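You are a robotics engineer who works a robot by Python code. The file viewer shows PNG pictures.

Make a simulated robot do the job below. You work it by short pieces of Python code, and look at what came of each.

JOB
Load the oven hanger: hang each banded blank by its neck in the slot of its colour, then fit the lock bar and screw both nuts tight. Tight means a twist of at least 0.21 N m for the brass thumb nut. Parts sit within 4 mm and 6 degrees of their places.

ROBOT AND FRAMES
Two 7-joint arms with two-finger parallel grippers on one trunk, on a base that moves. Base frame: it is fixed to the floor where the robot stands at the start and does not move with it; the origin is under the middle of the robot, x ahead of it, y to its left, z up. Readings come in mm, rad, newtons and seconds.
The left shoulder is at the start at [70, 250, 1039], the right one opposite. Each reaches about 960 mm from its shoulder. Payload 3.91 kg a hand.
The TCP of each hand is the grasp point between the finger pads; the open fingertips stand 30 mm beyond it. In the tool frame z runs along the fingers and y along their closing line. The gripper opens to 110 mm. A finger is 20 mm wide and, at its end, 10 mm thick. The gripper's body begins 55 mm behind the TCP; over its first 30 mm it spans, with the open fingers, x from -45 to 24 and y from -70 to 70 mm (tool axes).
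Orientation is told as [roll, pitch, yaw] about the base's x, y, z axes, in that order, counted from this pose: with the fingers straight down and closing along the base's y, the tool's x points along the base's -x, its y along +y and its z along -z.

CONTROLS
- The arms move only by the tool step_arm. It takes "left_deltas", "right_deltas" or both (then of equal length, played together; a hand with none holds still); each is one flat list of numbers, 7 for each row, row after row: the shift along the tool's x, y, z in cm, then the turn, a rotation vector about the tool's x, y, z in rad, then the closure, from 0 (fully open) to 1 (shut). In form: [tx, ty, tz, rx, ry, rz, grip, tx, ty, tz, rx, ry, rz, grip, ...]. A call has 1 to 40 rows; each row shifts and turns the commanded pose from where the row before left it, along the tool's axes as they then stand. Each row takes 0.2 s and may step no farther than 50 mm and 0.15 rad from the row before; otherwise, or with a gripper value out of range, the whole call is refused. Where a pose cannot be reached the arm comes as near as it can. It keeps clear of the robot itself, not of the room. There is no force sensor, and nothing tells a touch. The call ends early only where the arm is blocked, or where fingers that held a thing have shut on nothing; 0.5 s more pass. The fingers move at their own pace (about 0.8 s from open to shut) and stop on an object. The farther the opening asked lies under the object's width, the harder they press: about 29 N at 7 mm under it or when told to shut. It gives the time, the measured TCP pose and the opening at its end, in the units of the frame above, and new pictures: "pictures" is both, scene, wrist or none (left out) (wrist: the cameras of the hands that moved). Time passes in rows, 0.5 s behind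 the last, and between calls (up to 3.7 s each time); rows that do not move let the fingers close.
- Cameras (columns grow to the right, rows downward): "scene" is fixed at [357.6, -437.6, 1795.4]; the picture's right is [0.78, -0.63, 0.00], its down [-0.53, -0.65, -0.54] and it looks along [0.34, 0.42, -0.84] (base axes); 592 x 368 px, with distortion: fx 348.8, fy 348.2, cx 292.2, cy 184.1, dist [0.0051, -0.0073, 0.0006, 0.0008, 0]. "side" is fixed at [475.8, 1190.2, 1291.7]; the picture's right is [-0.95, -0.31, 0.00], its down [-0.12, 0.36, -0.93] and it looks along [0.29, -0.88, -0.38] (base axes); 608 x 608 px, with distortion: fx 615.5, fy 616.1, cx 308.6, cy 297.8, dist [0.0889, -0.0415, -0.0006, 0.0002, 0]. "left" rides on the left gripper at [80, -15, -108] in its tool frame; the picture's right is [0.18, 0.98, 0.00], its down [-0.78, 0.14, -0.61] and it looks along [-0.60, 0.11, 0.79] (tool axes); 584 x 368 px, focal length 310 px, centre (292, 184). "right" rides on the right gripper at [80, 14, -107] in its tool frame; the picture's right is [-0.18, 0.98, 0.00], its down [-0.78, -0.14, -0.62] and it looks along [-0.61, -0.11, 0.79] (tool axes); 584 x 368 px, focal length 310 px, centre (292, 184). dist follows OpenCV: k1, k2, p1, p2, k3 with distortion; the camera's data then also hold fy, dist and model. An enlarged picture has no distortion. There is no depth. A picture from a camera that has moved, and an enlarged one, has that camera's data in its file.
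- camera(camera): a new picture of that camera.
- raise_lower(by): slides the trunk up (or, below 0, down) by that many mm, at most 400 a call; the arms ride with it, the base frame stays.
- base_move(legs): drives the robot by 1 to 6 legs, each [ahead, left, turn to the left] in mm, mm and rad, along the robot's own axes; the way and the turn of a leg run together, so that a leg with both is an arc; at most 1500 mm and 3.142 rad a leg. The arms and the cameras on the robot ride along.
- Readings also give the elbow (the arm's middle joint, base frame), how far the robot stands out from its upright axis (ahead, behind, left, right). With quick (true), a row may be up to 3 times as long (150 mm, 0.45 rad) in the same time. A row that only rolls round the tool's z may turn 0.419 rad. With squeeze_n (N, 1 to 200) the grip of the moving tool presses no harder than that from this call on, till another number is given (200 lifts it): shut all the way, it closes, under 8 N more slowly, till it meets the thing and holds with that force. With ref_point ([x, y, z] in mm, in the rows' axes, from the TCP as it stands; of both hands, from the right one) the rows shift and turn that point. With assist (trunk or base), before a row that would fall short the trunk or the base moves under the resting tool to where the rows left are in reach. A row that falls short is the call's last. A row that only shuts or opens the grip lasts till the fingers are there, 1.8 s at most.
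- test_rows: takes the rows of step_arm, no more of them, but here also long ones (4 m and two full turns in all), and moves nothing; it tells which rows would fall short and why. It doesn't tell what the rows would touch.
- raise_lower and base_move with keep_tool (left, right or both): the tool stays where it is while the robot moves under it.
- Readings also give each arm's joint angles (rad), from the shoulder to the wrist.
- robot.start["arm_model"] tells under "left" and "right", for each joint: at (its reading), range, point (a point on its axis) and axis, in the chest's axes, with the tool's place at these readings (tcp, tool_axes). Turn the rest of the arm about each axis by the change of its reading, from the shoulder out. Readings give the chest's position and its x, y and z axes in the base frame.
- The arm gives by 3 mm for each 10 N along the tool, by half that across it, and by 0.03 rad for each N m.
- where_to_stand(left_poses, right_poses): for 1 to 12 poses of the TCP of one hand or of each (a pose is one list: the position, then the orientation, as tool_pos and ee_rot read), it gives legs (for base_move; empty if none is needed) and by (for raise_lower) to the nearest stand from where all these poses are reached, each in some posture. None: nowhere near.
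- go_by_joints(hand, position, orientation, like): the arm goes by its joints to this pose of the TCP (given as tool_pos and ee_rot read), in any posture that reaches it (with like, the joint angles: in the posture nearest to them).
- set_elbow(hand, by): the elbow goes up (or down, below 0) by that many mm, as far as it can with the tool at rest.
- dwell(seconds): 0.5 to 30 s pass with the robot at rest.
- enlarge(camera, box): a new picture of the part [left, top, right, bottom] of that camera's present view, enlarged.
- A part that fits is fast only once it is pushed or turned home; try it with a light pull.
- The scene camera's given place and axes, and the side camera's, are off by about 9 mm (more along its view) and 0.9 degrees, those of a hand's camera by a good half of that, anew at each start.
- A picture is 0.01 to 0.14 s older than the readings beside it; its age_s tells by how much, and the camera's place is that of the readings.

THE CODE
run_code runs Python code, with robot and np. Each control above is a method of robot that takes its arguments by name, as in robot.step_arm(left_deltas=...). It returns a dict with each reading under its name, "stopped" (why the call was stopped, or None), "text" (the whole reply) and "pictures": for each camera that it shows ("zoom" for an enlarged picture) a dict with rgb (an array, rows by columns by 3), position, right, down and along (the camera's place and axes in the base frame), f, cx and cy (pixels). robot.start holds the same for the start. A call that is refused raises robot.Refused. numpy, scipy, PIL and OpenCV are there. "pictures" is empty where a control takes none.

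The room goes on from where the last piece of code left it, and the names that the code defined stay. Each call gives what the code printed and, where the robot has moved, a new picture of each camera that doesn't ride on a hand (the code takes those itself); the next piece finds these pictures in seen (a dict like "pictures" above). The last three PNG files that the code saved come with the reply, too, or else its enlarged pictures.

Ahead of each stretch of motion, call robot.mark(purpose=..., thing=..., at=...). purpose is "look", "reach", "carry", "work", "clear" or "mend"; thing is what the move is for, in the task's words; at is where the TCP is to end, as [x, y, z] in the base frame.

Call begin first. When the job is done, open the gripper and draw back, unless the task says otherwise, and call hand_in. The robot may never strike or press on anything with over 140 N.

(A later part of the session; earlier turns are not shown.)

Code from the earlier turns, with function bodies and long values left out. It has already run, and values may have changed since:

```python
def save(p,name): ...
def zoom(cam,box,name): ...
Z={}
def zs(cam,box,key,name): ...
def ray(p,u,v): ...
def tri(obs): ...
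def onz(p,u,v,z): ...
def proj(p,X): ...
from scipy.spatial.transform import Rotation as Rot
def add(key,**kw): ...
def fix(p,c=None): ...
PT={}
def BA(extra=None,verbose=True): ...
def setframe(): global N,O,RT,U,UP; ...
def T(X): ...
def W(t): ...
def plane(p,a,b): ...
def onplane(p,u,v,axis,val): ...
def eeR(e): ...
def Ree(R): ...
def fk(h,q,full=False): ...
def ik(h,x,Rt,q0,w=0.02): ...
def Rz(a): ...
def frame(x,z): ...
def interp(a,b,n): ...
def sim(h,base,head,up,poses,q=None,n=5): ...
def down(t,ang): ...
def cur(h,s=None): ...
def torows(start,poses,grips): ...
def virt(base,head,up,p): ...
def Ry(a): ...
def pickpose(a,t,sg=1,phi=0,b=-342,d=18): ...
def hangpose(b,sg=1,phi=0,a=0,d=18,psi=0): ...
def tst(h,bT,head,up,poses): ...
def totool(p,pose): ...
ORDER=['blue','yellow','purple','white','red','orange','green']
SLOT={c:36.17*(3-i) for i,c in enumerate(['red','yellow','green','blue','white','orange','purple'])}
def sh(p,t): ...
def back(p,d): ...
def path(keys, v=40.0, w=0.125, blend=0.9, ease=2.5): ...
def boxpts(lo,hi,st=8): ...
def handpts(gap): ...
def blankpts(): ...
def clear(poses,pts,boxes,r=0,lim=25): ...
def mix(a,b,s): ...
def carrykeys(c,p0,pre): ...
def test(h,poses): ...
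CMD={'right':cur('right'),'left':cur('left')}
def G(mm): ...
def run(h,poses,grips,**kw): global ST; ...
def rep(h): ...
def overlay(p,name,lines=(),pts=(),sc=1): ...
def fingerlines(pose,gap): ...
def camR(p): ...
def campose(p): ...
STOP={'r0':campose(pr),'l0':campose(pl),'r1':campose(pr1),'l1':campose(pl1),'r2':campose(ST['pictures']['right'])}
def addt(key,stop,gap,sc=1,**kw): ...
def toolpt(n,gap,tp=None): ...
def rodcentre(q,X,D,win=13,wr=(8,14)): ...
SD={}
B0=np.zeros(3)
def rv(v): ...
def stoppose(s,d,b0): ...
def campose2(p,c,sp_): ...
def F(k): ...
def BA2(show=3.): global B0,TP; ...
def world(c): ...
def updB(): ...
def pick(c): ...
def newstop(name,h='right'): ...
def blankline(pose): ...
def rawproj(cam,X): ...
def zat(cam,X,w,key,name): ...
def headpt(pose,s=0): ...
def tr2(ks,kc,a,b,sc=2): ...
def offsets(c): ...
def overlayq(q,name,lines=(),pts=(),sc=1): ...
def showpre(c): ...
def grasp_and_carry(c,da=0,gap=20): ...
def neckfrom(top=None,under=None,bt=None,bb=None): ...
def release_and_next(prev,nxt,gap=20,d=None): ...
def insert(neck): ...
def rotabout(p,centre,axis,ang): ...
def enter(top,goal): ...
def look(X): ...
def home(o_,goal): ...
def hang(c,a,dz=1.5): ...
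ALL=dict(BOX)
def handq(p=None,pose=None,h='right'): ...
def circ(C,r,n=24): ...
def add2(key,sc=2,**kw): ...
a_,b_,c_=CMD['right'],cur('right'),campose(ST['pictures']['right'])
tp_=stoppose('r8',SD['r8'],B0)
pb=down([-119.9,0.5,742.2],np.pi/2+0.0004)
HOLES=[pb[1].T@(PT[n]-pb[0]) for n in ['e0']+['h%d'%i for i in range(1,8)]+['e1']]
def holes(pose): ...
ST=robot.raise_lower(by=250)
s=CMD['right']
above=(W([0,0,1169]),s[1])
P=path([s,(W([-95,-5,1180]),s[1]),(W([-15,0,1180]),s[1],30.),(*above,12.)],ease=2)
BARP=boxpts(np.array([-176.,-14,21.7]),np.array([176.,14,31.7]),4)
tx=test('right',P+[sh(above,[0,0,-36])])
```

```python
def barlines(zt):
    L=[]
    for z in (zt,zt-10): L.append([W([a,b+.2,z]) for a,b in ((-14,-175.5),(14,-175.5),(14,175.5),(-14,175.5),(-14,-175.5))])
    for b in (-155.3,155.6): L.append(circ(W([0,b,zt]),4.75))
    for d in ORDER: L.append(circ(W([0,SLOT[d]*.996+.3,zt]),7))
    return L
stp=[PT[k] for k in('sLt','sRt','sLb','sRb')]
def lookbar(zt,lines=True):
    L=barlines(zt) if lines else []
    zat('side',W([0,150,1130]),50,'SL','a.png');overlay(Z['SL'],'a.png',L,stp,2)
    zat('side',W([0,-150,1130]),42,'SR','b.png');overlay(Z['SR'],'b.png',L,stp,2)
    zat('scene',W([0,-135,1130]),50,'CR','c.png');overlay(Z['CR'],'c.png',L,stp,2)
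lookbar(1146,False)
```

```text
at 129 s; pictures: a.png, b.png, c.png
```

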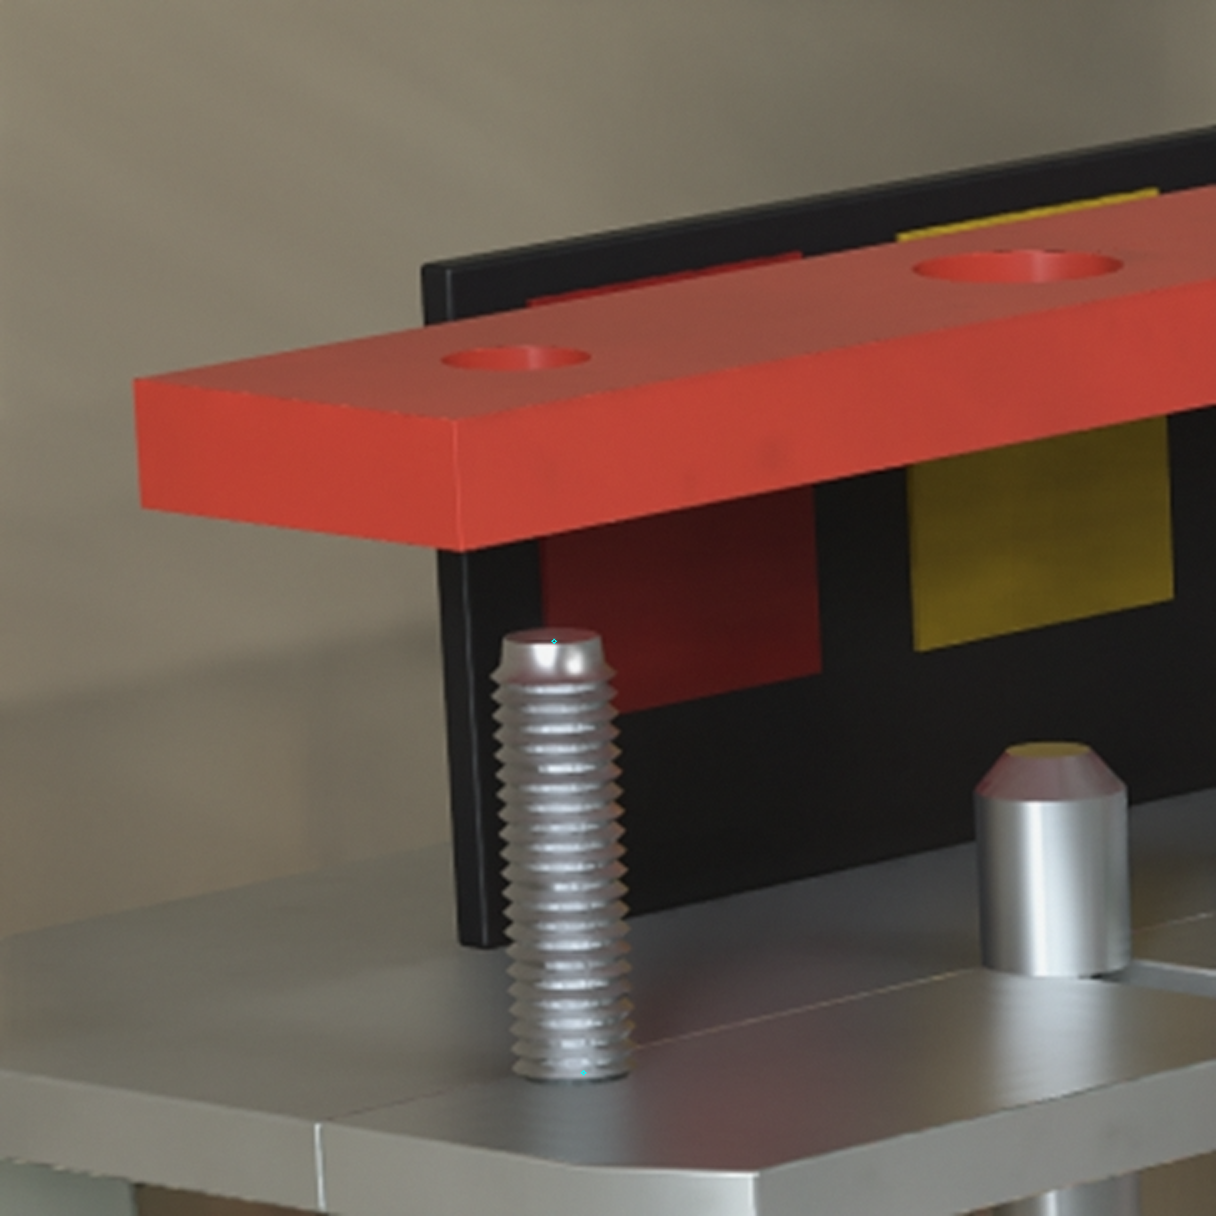

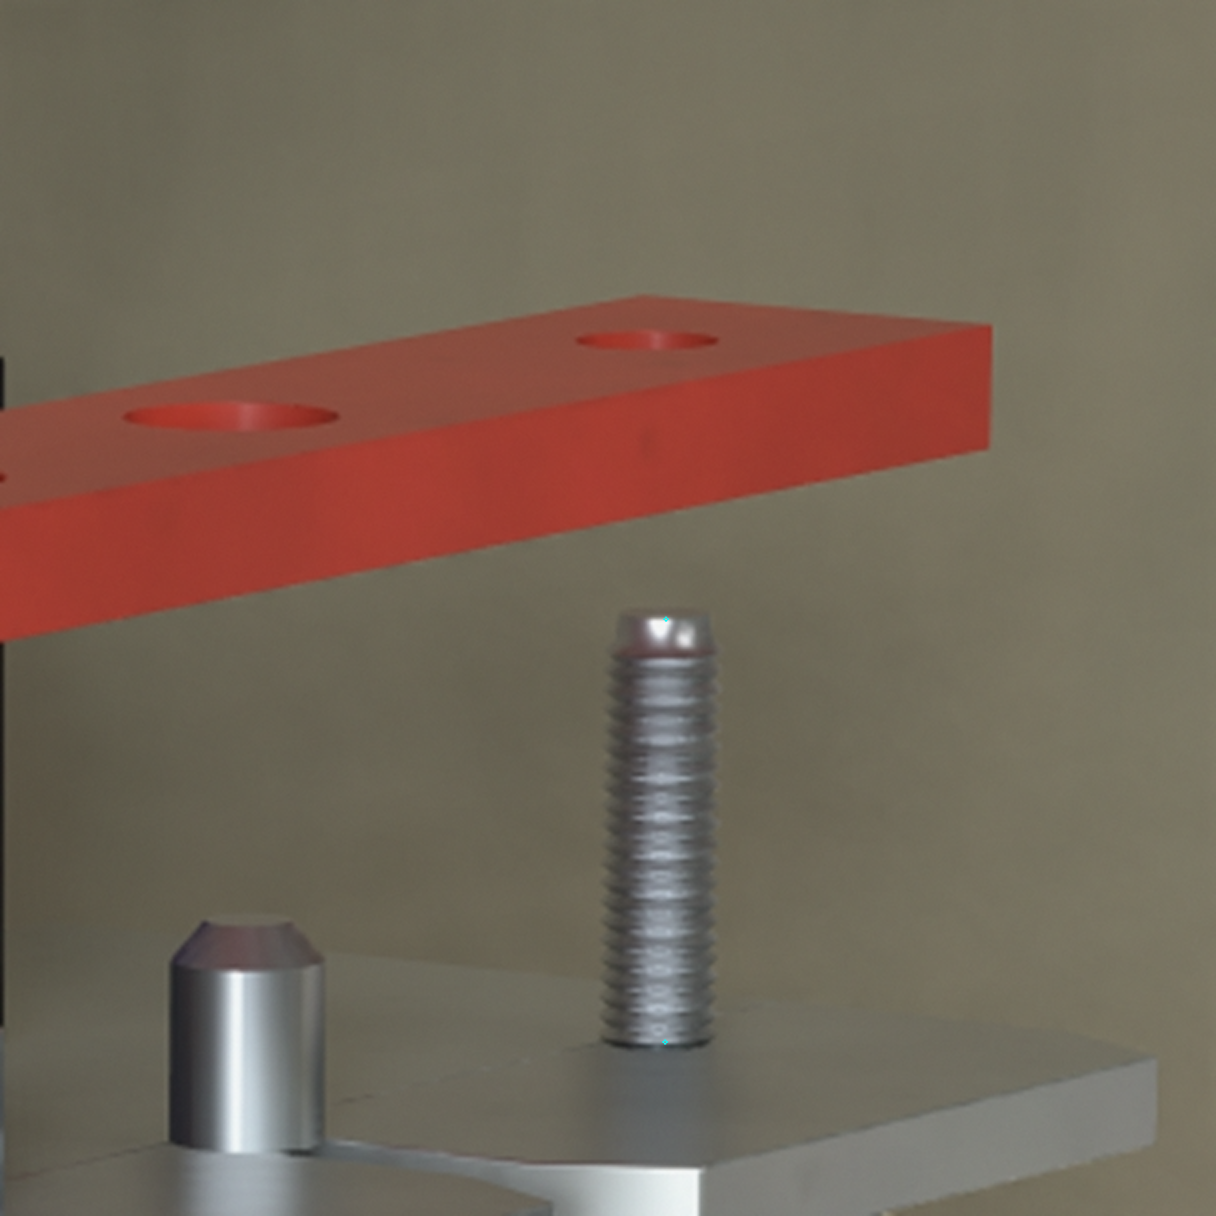

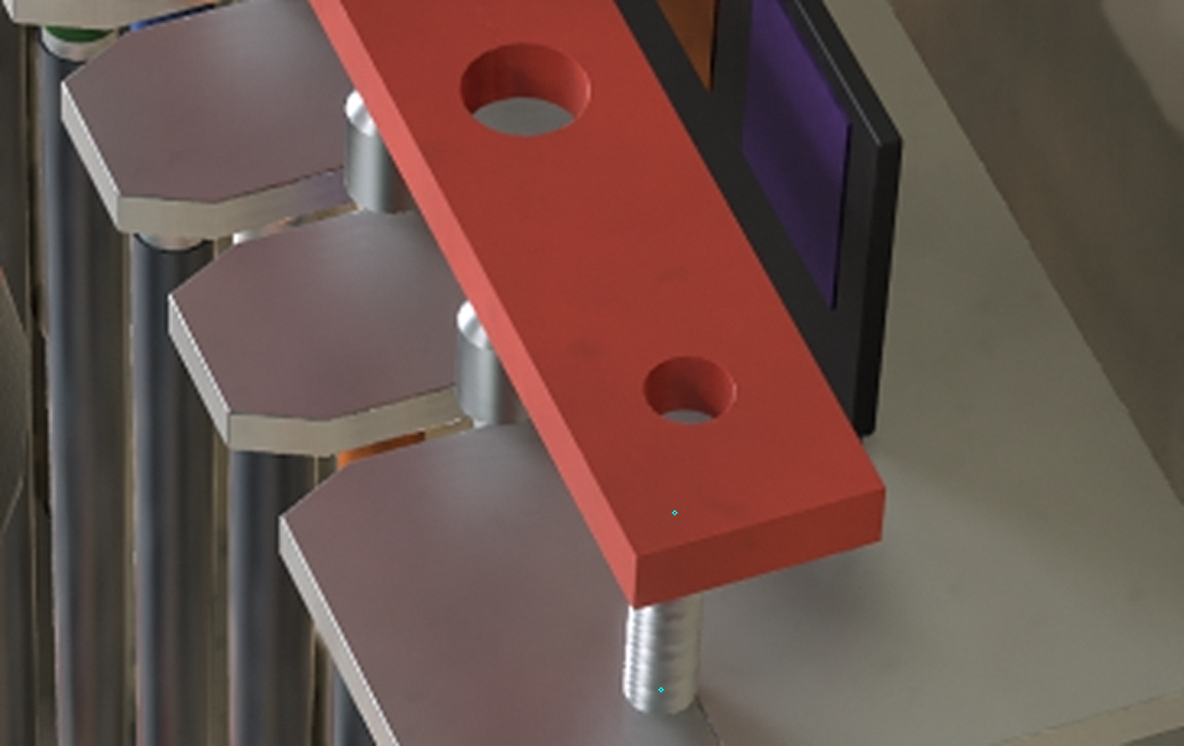

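```python
sR=tr2('SR','CR',(657,1040),(659,687));print('R base',sR)
print('R top',T(tri([(F('SR'),664/2,613/2),(F('C0a'),334,249)])[0]))
sL=T(tri([(F('SL'),552/2,636/2),(F('C0b'),220.5,44)])[0]);print('L top',sL)
print('L base',T(tri([(F('SL'),574/2,1070/2),(F('C0b'),223,90)])[0]))
hR=tr2('SR','CR',(647,340),(690,390));print('hole R',hR,tr2('SR','CR',(231,416),(526,90)))
print('corner',tr2('SR','CR',(992,325),(637,555)),tr2('SR','CR',(989,448),(635,608)))
hL=onplane(F('SL'),516/2,358/2,1,hR[0][1]+310.9);print('hole L',hL)
print('L stud at same spacing',onplane(F('SL'),552/2,636/2,1,sR[0][1]+310.9),onplane(F('SL'),574/2,1070/2,1,sR[0][1]+310.9))
overlayq(handq(),'a.png',[circ(X,7) for X in holes(CMD['right'])],[],2)
```

```text
R base (array([   0.01, -155.03, 1101.65]), [0.2, 0.2])
R top [   0.14 -155.58 1129.31]
L top [   0.19  155.21 1129.13]
L base [   0.22  155.49 1101.56]
hole R (array([   1.38, -154.78, 1146.93]), [0.2, 0.2]) (array([   1.41, -107.78, 1146.87]), [0.2, 0.2])
corner (array([ -12.64, -174.54, 1146.95]), [0.1, 0.1]) (array([ -12.53, -174.64, 1139.01]), [0.1, 0.1])
hole L [   1.42  156.12 1146.81]
L stud at same spacing [  -0.17  155.87 1129.48] [  -0.02  155.87 1101.75]
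at 129 s; pictures: a.png
```

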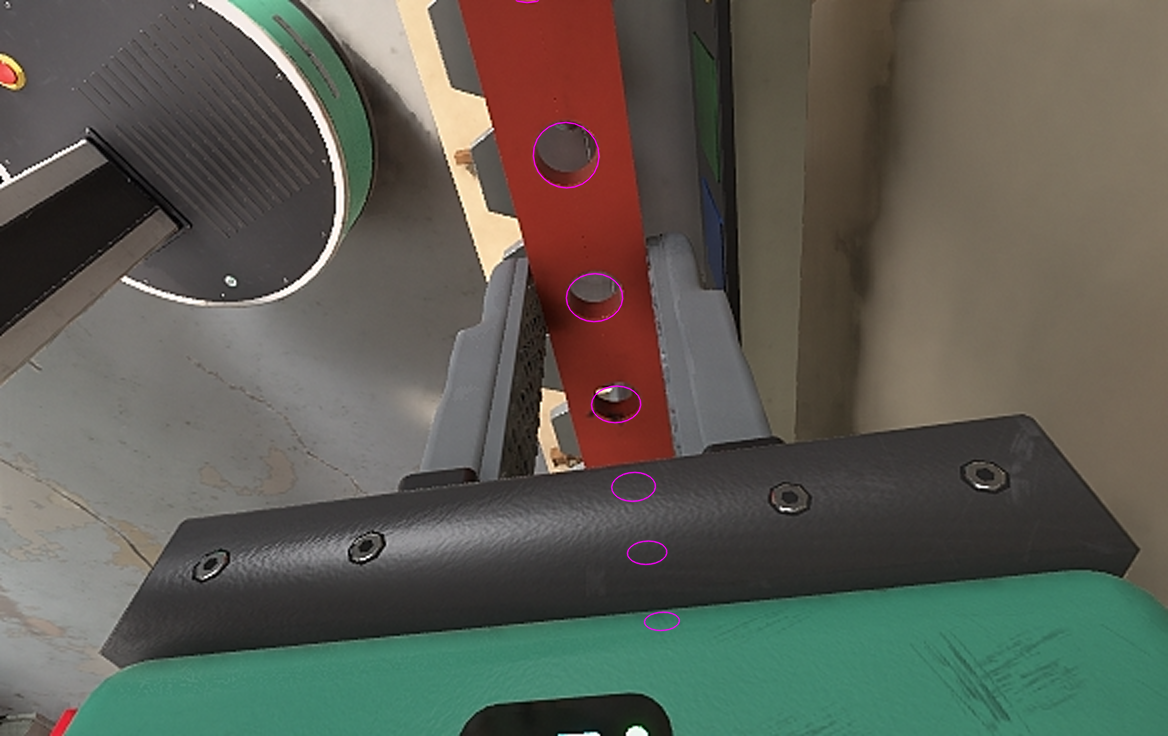

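```python
s=CMD['right']
run('right',[sh(s,[-1.35,-.5,-2.5]),sh(s,[-1.35,-.5,-5.5]),sh(s,[-1.35,-.5,-7.5])],1.)
def barlines(zt):
    return [circ(W([0.05,b,zt]),4.75) for b in (-155.25,155.65)]+[circ(W([0.05,b,zt]),7) for b in (-108.25,108.65)]
lookbar(1139.4)
```

```text
t 130.0 stopped None T [  -1.24   -1.08 1160.5 ] err [ 0.11 -0.58 -1.  ] rot err mrad [-1.   -5.    0.32] gap 28.0 q [1.847, 0.246, -1.925, 1.068, -1.204, 1.454, -0.482] chest z 1288.2
  cam err [ 1.87 -0.26  1.4 ]
["right joints allow a turn about the tool's z of: [3.665, -2.443]"]
at 130 s; pictures: scene, side, a.png, b.png, c.png
```

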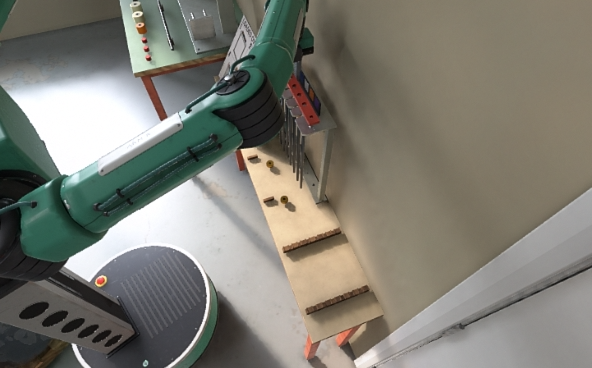

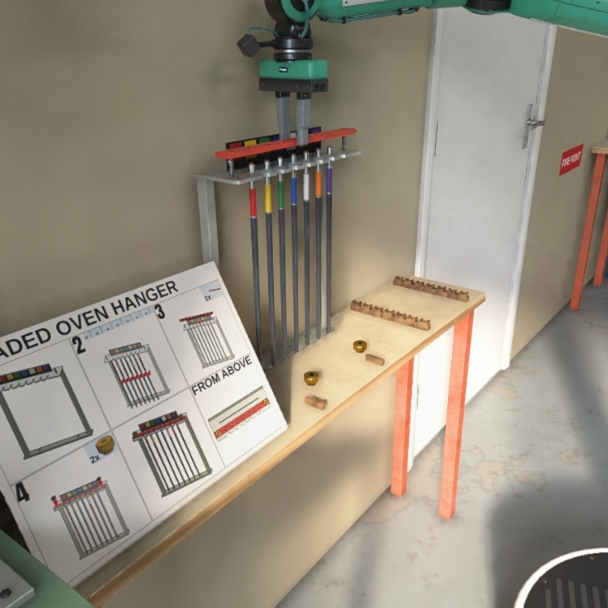

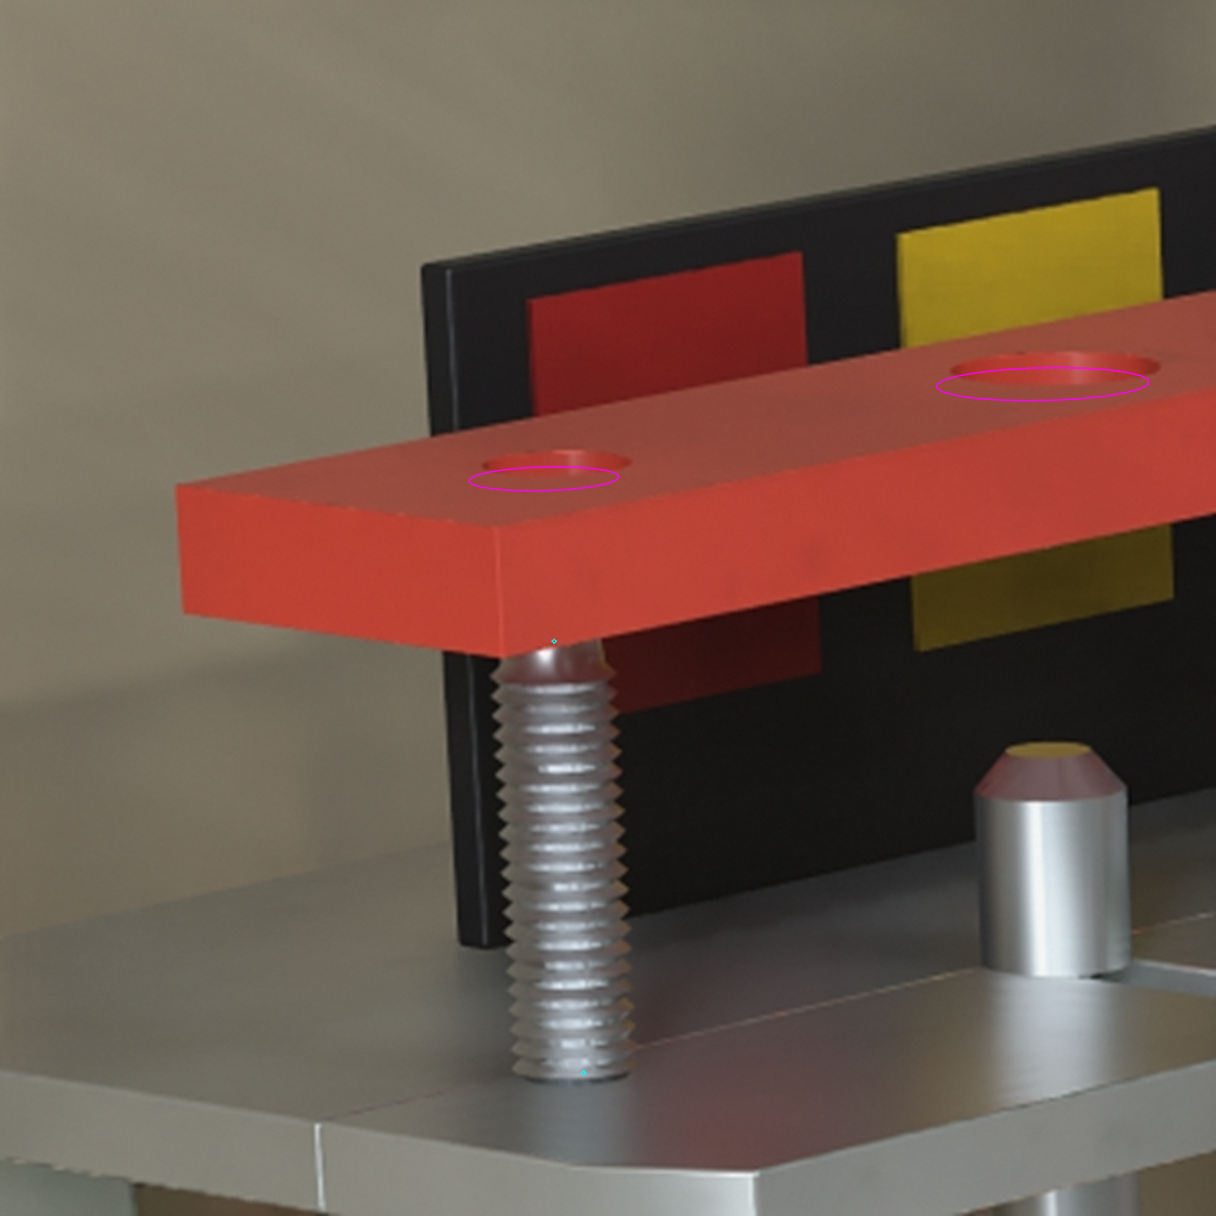

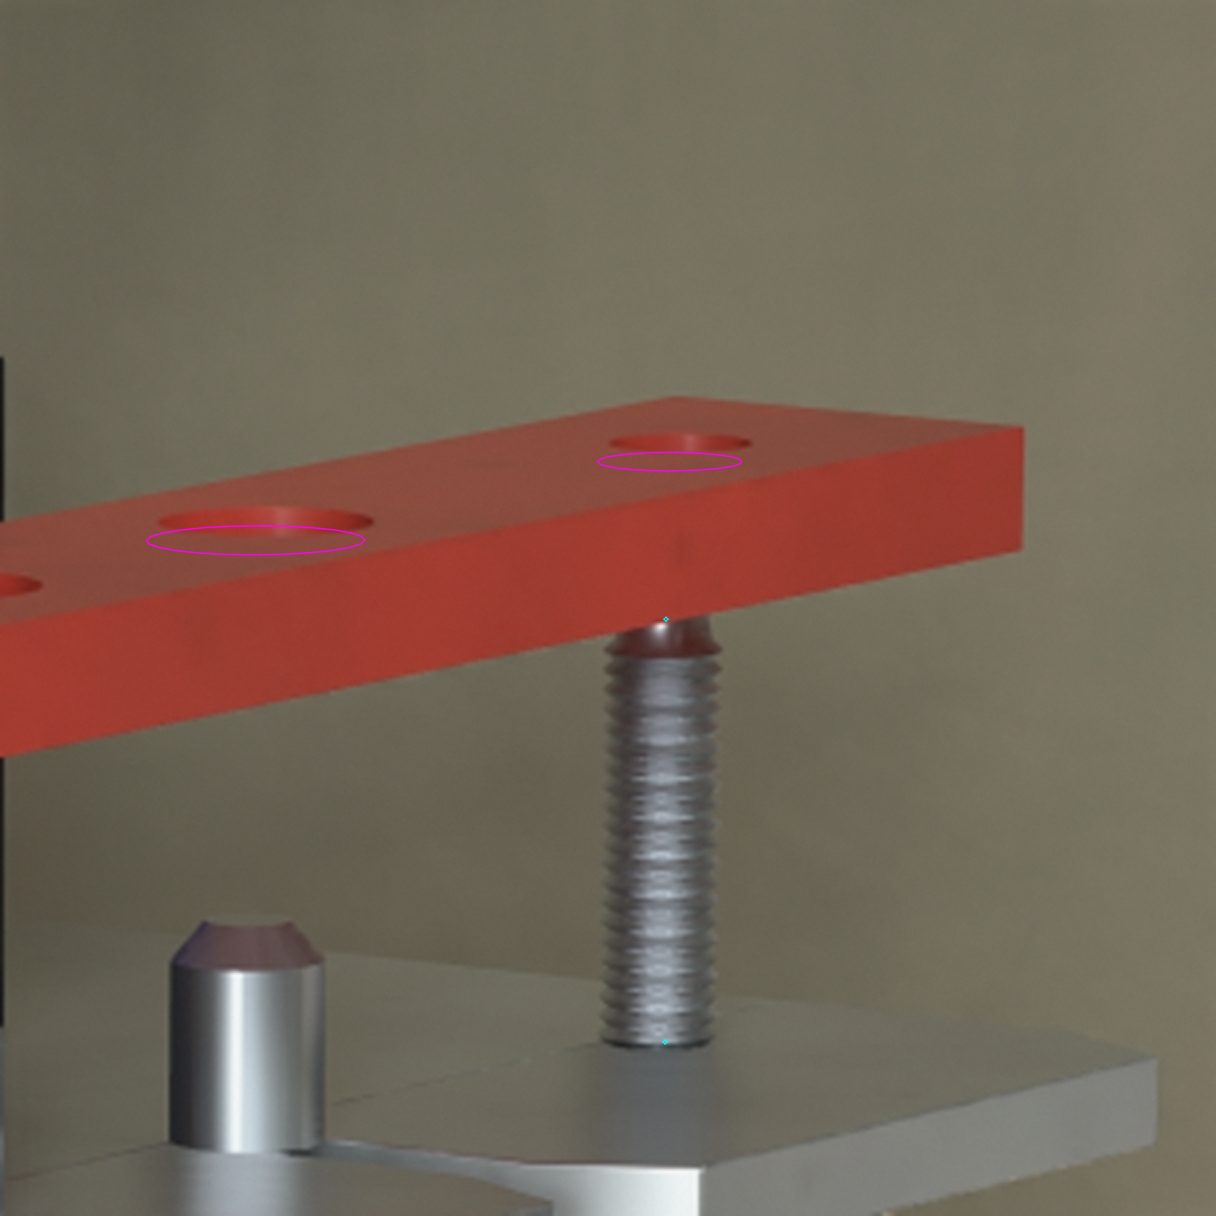

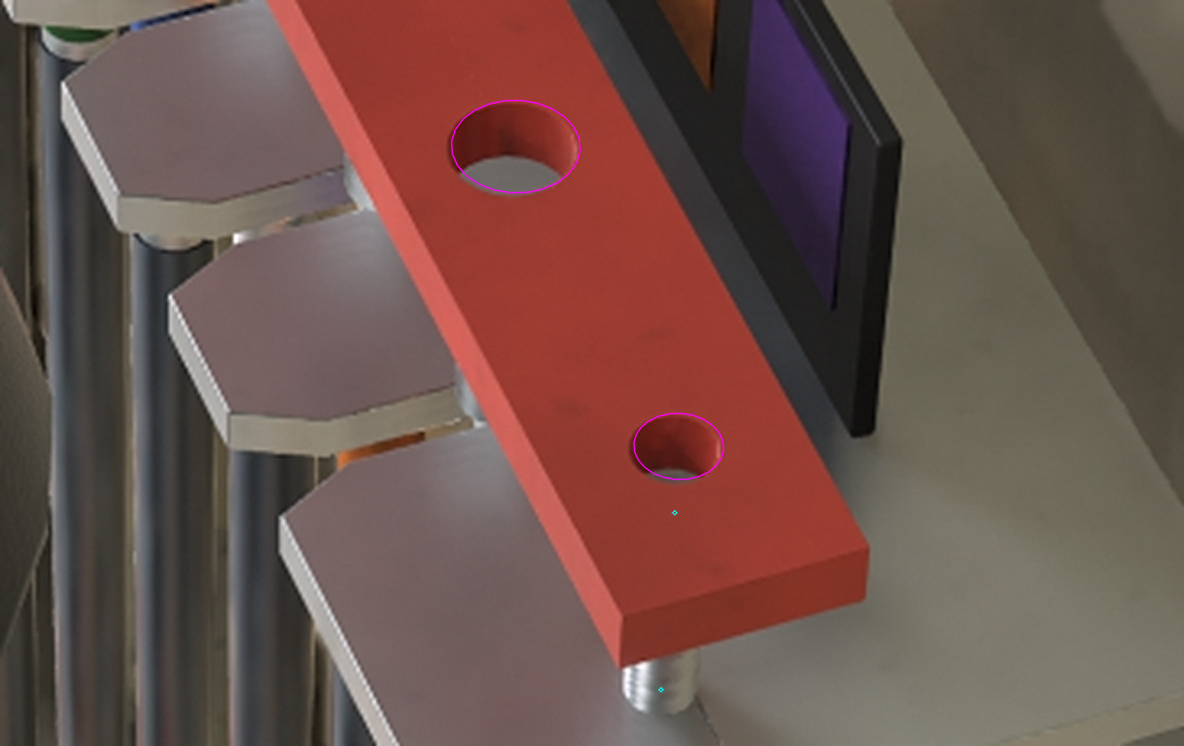

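```python
hR=tr2('SR','CR',(680,443),(675,448))[0];print(hR,onplane(F('SL'),557/2,463/2,1,hR[1]+310.9))
d=(np.array([0.05,-155.25])-hR[:2])*.8;print(d)
s=CMD['right']
run('right',[sh(s,[d[0],d[1],-z]) for z in (1,2.5,4,6,8.5,11,13)],1.)
lookbar(hR[2]-13)
```

```text
[  -0.5  -156.11 1140.31] [  -0.39  154.79 1140.24]
[0.44 0.69]
t 131.7 stopped None T [  -0.42   -0.69 1148.1 ] err [ 0.49 -0.88 -0.4 ] rot err mrad [-1.   -5.    0.32] gap 28.0 q [1.831, 0.25, -1.93, 1.075, -1.215, 1.436, -0.476] chest z 1288.2
  cam err [ 0.71 -1.93  1.4 ]
["right joints allow a turn about the tool's z of: [3.665, -2.443]"]
at 132 s; pictures: scene, side, a.png, b.png, c.png
```

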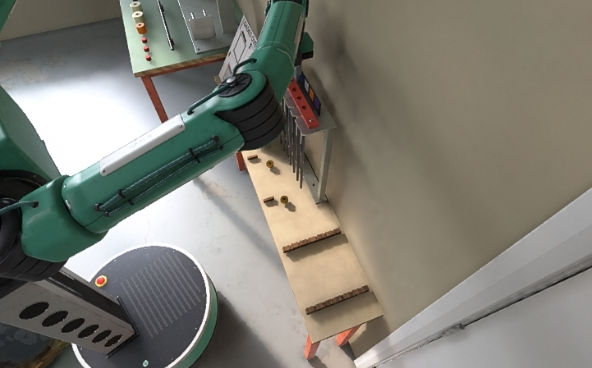

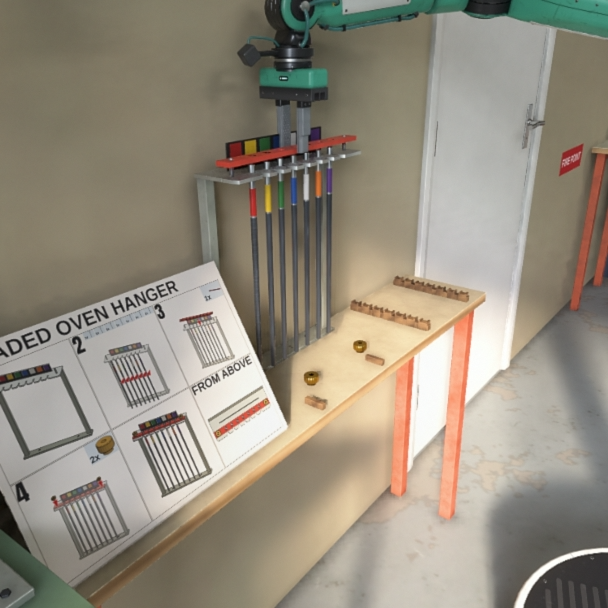

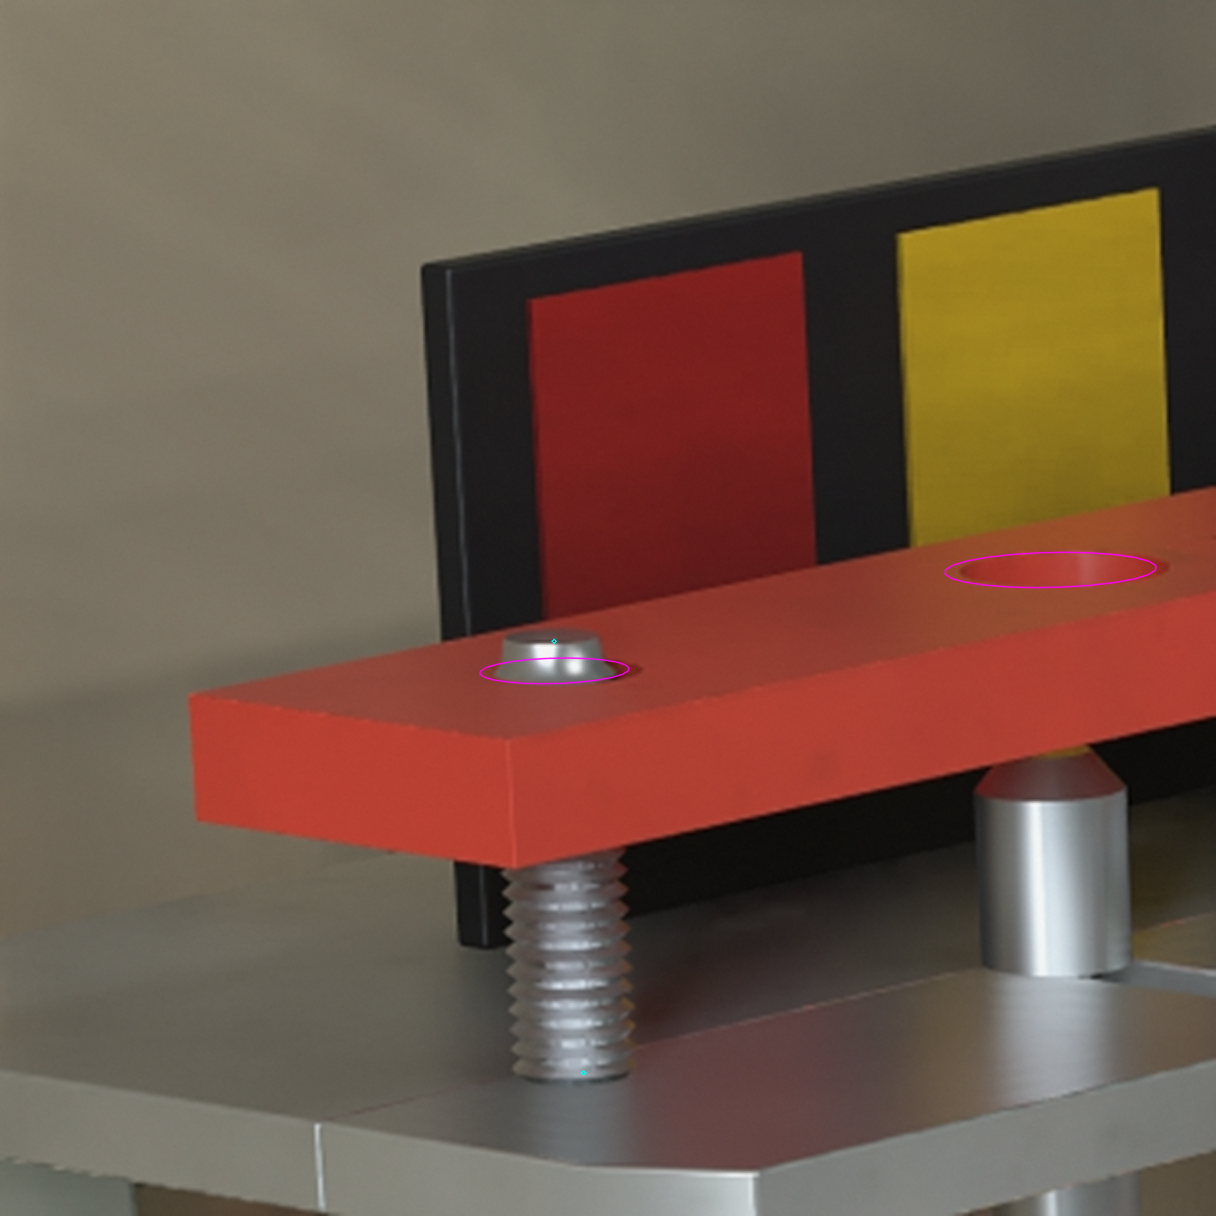

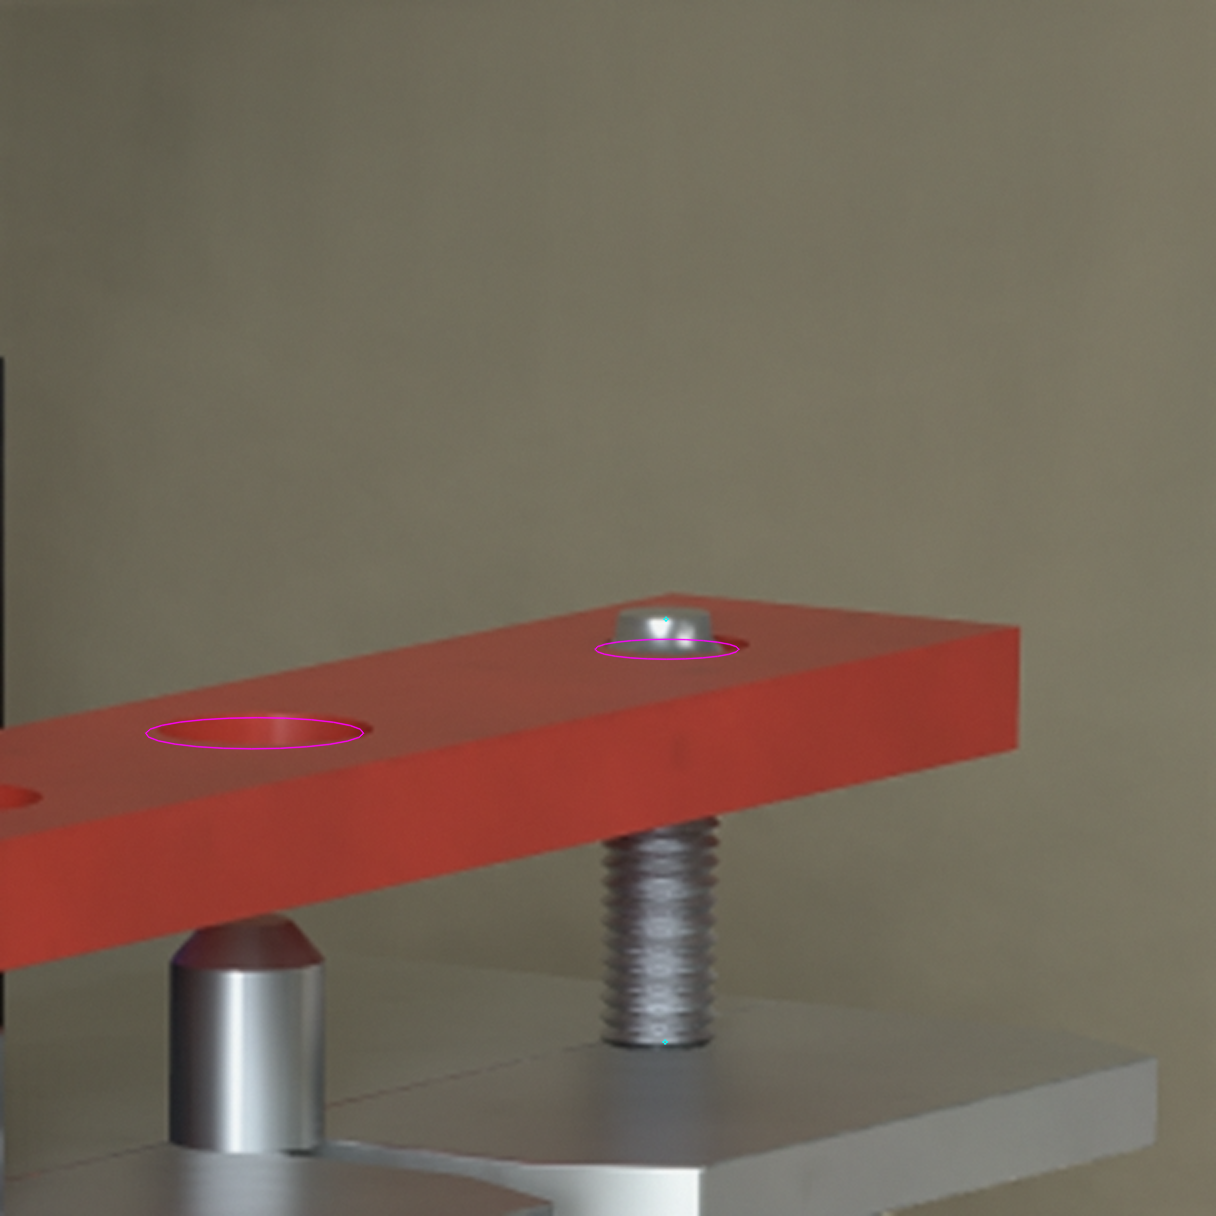

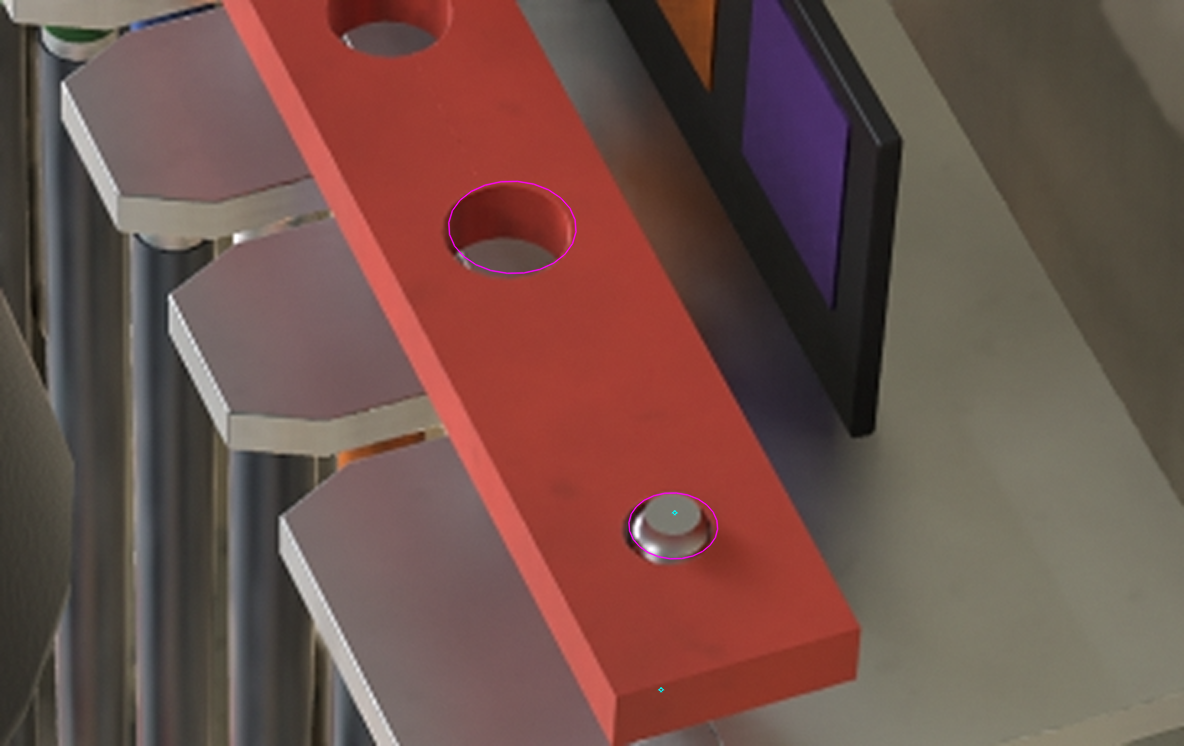

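```python
SRT=tr2('SR','CR',(664,613),(673,514));print('R stud top',SRT)
s=CMD['right']
run('right',[sh(s,[.45,.6,-z]) for z in (2,4,6,8,10.5,13,15.5,17,17.8)],1.)
zat('side',W([0,70,1110]),100,'SL','a.png');overlay(Z['SL'],'a.png',barlines(1109.5),[],2)
zat('side',W([0,-100,1110]),70,'SR','b.png');overlay(Z['SR'],'b.png',barlines(1109.5),[],1)
overlayq(handq(),'c.png',[],[],2)
```

```text
R stud top (array([   0.12, -155.43, 1129.38]), [0.3, 0.3])
t 133.8 stopped None T [   0.81   -0.27 1129.6 ] err [ 1.27 -1.06 -1.1 ] rot err mrad [-1.   -7.   -1.68] gap 28.0 q [1.805, 0.246, -1.936, 1.072, -1.229, 1.414, -0.476] chest z 1288.3
  cam err [ 0.73 -1.11  1.1 ]
["right joints allow a turn about the tool's z of: [3.665, -2.443]"]
at 134 s; pictures: scene, side, a.png, b.png, c.png
```

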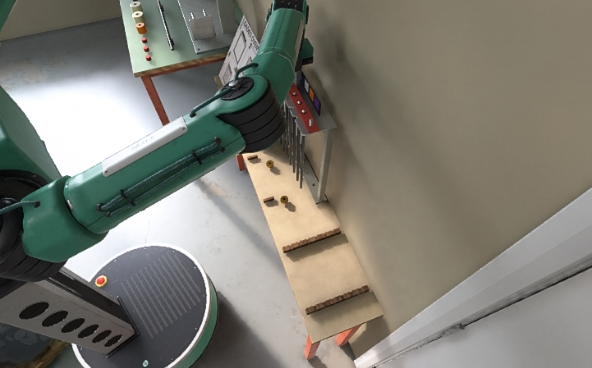

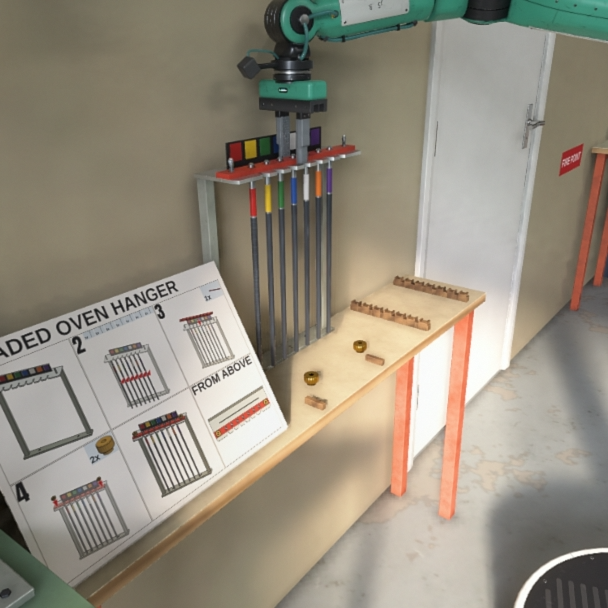

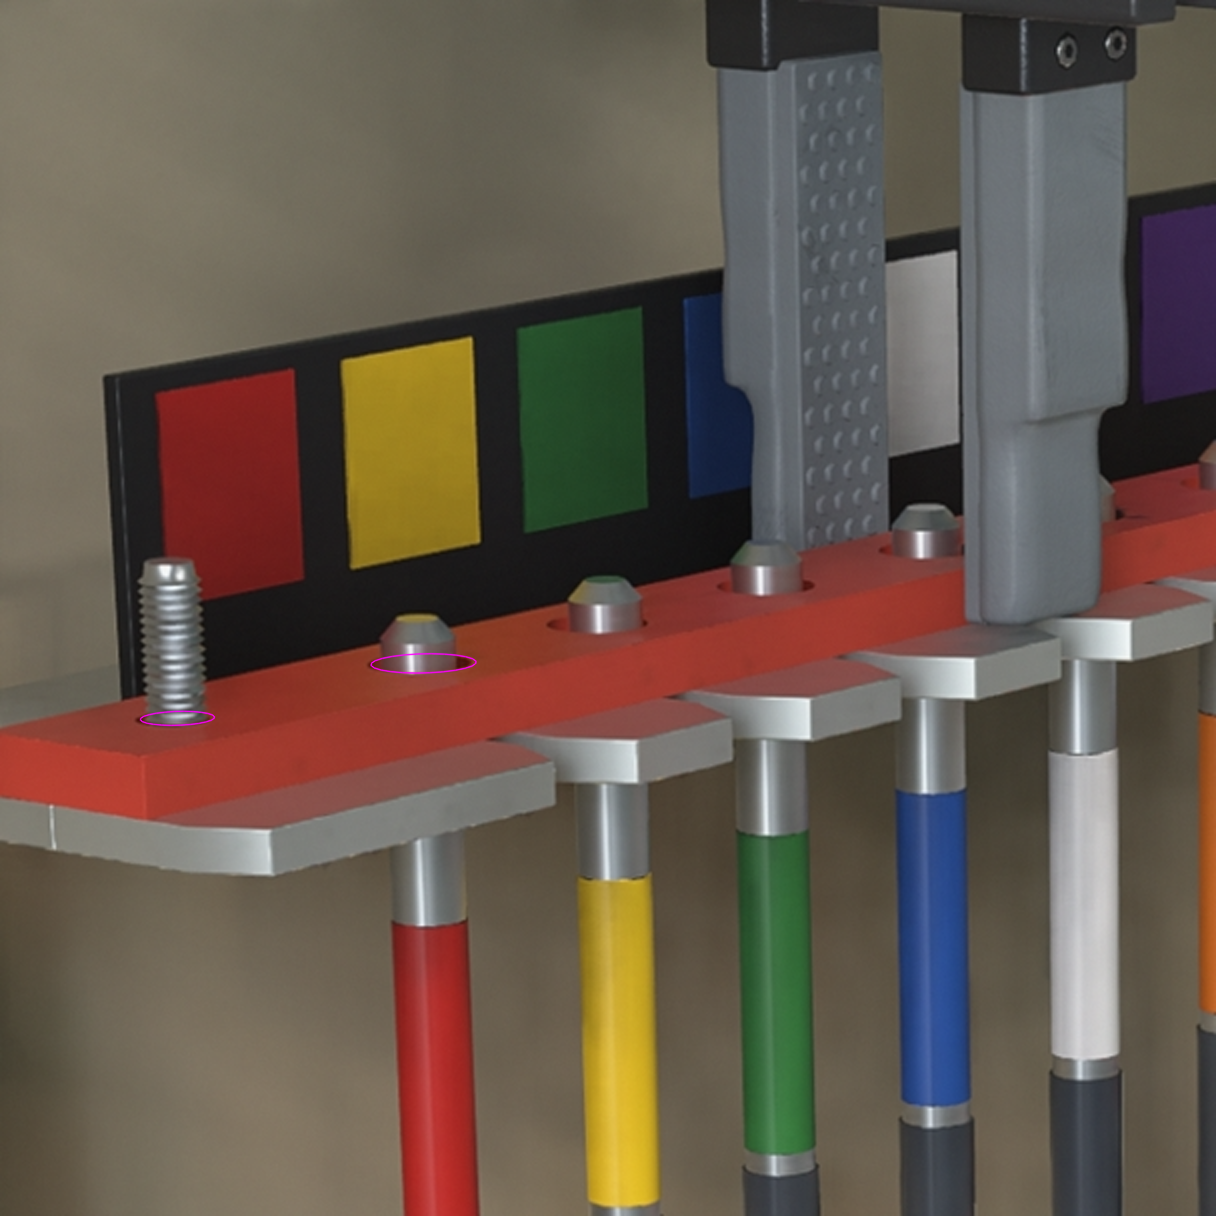

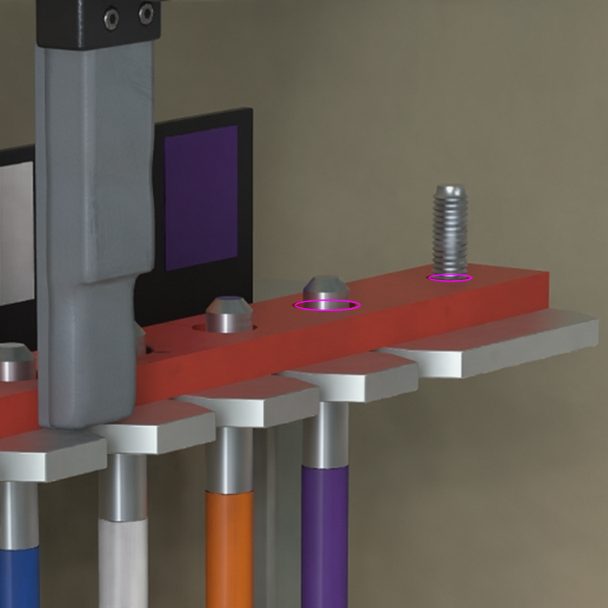

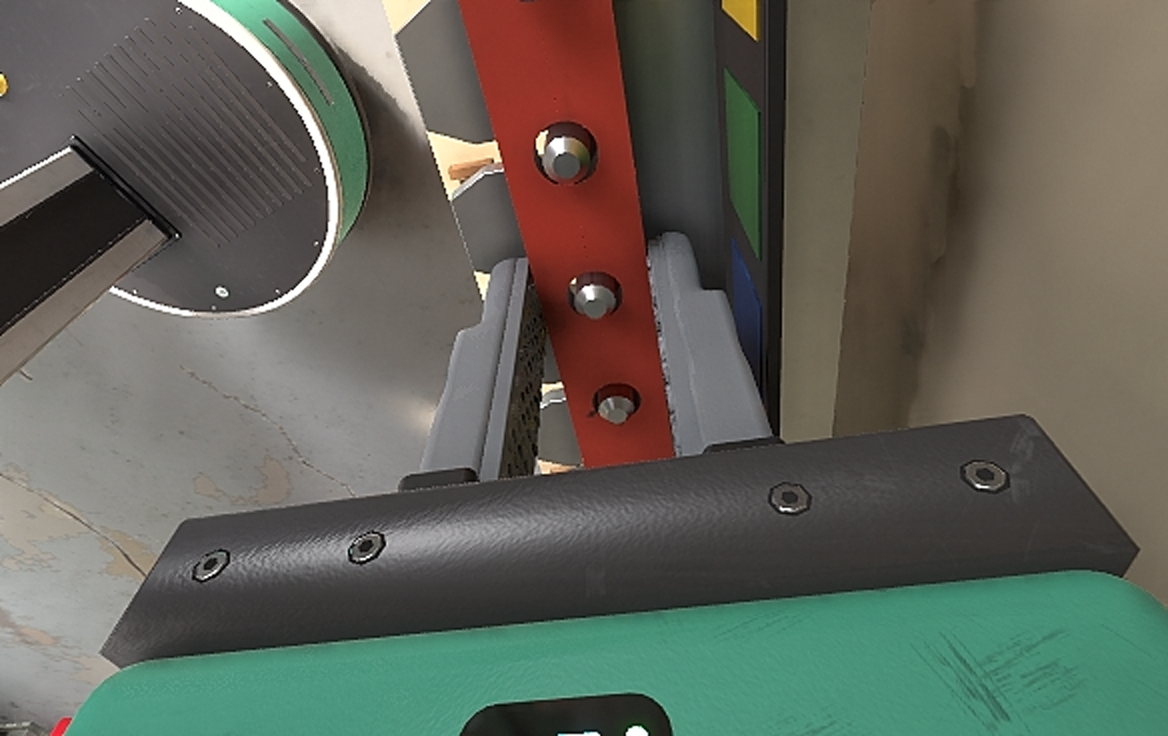

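```python
ALL['bar']=([-14,-176,1101],[14,176,1109.5]);ALL['rest1']=([-144,-115,701],[-97,-101,712.5]);ALL['rest2']=([-144,85,701],[-97,115,712.5])
ALL['board']=([33.5,-129,1101],[37.5,129,1147])
s=CMD['right'];nA=T(PT['nA']);nB=T(PT['nB'])
pn=down([nA[0],nA[1],737],np.pi)
P=path([s,(*sh(s,[-1,0,35]),18.),(W([-110,-45,1165]),mix(s,pn,.3)),(W([-105,nA[1],860]),pn[1]),back(pn,60),(*back(pn,25),20.)])
cl=clear(P[:8],handpts(33),ALL);cl2=clear(P[8:],handpts(40),ALL);tx=test('right',P+[pn]);print(len(P),cl,cl2,tx)
assert tx.startswith('every') and all(v[0]>5 for v in cl2.values())
robot.mark(purpose='clear',thing='lock bar',at=sh(s,[0,0,35])[0].tolist())
run('right',[sh(s,[-.5,0,0.3])],G(33))
robot.mark(purpose='reach',thing='brass thumb nut',at=pn[0].tolist())
run('right',P,[G(33)]*8+[G(40)]*(len(P)-8))
def nutlines(C): return [circ(C,4.75),circ(C,14),circ(C-UP*12,14.7)]
overlayq(handq(),'a.png',nutlines(PT['nA']),[],2)
zat('side',pn[0]+UP*90,180,'Sx','b.png')
```

```text
21 {'wall': (24.5, 0), 'plate': (0.6, 0), 'board': (2.5, 0), 'bar': (2.0, 0), 'blue': (10.2, 1), 'white': (23.8, 1), 'green': (22.3, 1)} {'plate': (17.1, 5), 'purple': (15.7, 10), 'orange': (15.7, 10), 'nA': (14.1, 12)} every row is in reach
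t 134.6 stopped None T [  -1.22    0.73 1128.6 ] err [-0.26 -0.07 -2.4 ] rot err mrad [-3.    1.    1.31] gap 33.0 q [1.805, 0.244, -1.936, 1.07, -1.225, 1.417, -0.478] chest z 1288.2
  cam err [ 0.47 -1.68  0.8 ]
["right joints allow a turn about the tool's z of: [3.665, -2.443]"]
t 139.1 stopped None T [ -66.87 -123.97  761.7 ] err [ 2.37 -0.17 -0.3 ] rot err mrad [-3.    0.   -3.08] gap 39.8 q [1.299, 0.421, -2.07, 1.211, -1.618, 0.916, -1.932] chest z 1288.1
  cam err [ 1.72 -0.88  0.9 ]
["right joints allow a turn about the tool's z of: [4.887, -1.047]"]
at 139 s; pictures: scene, side, a.png, b.png
```

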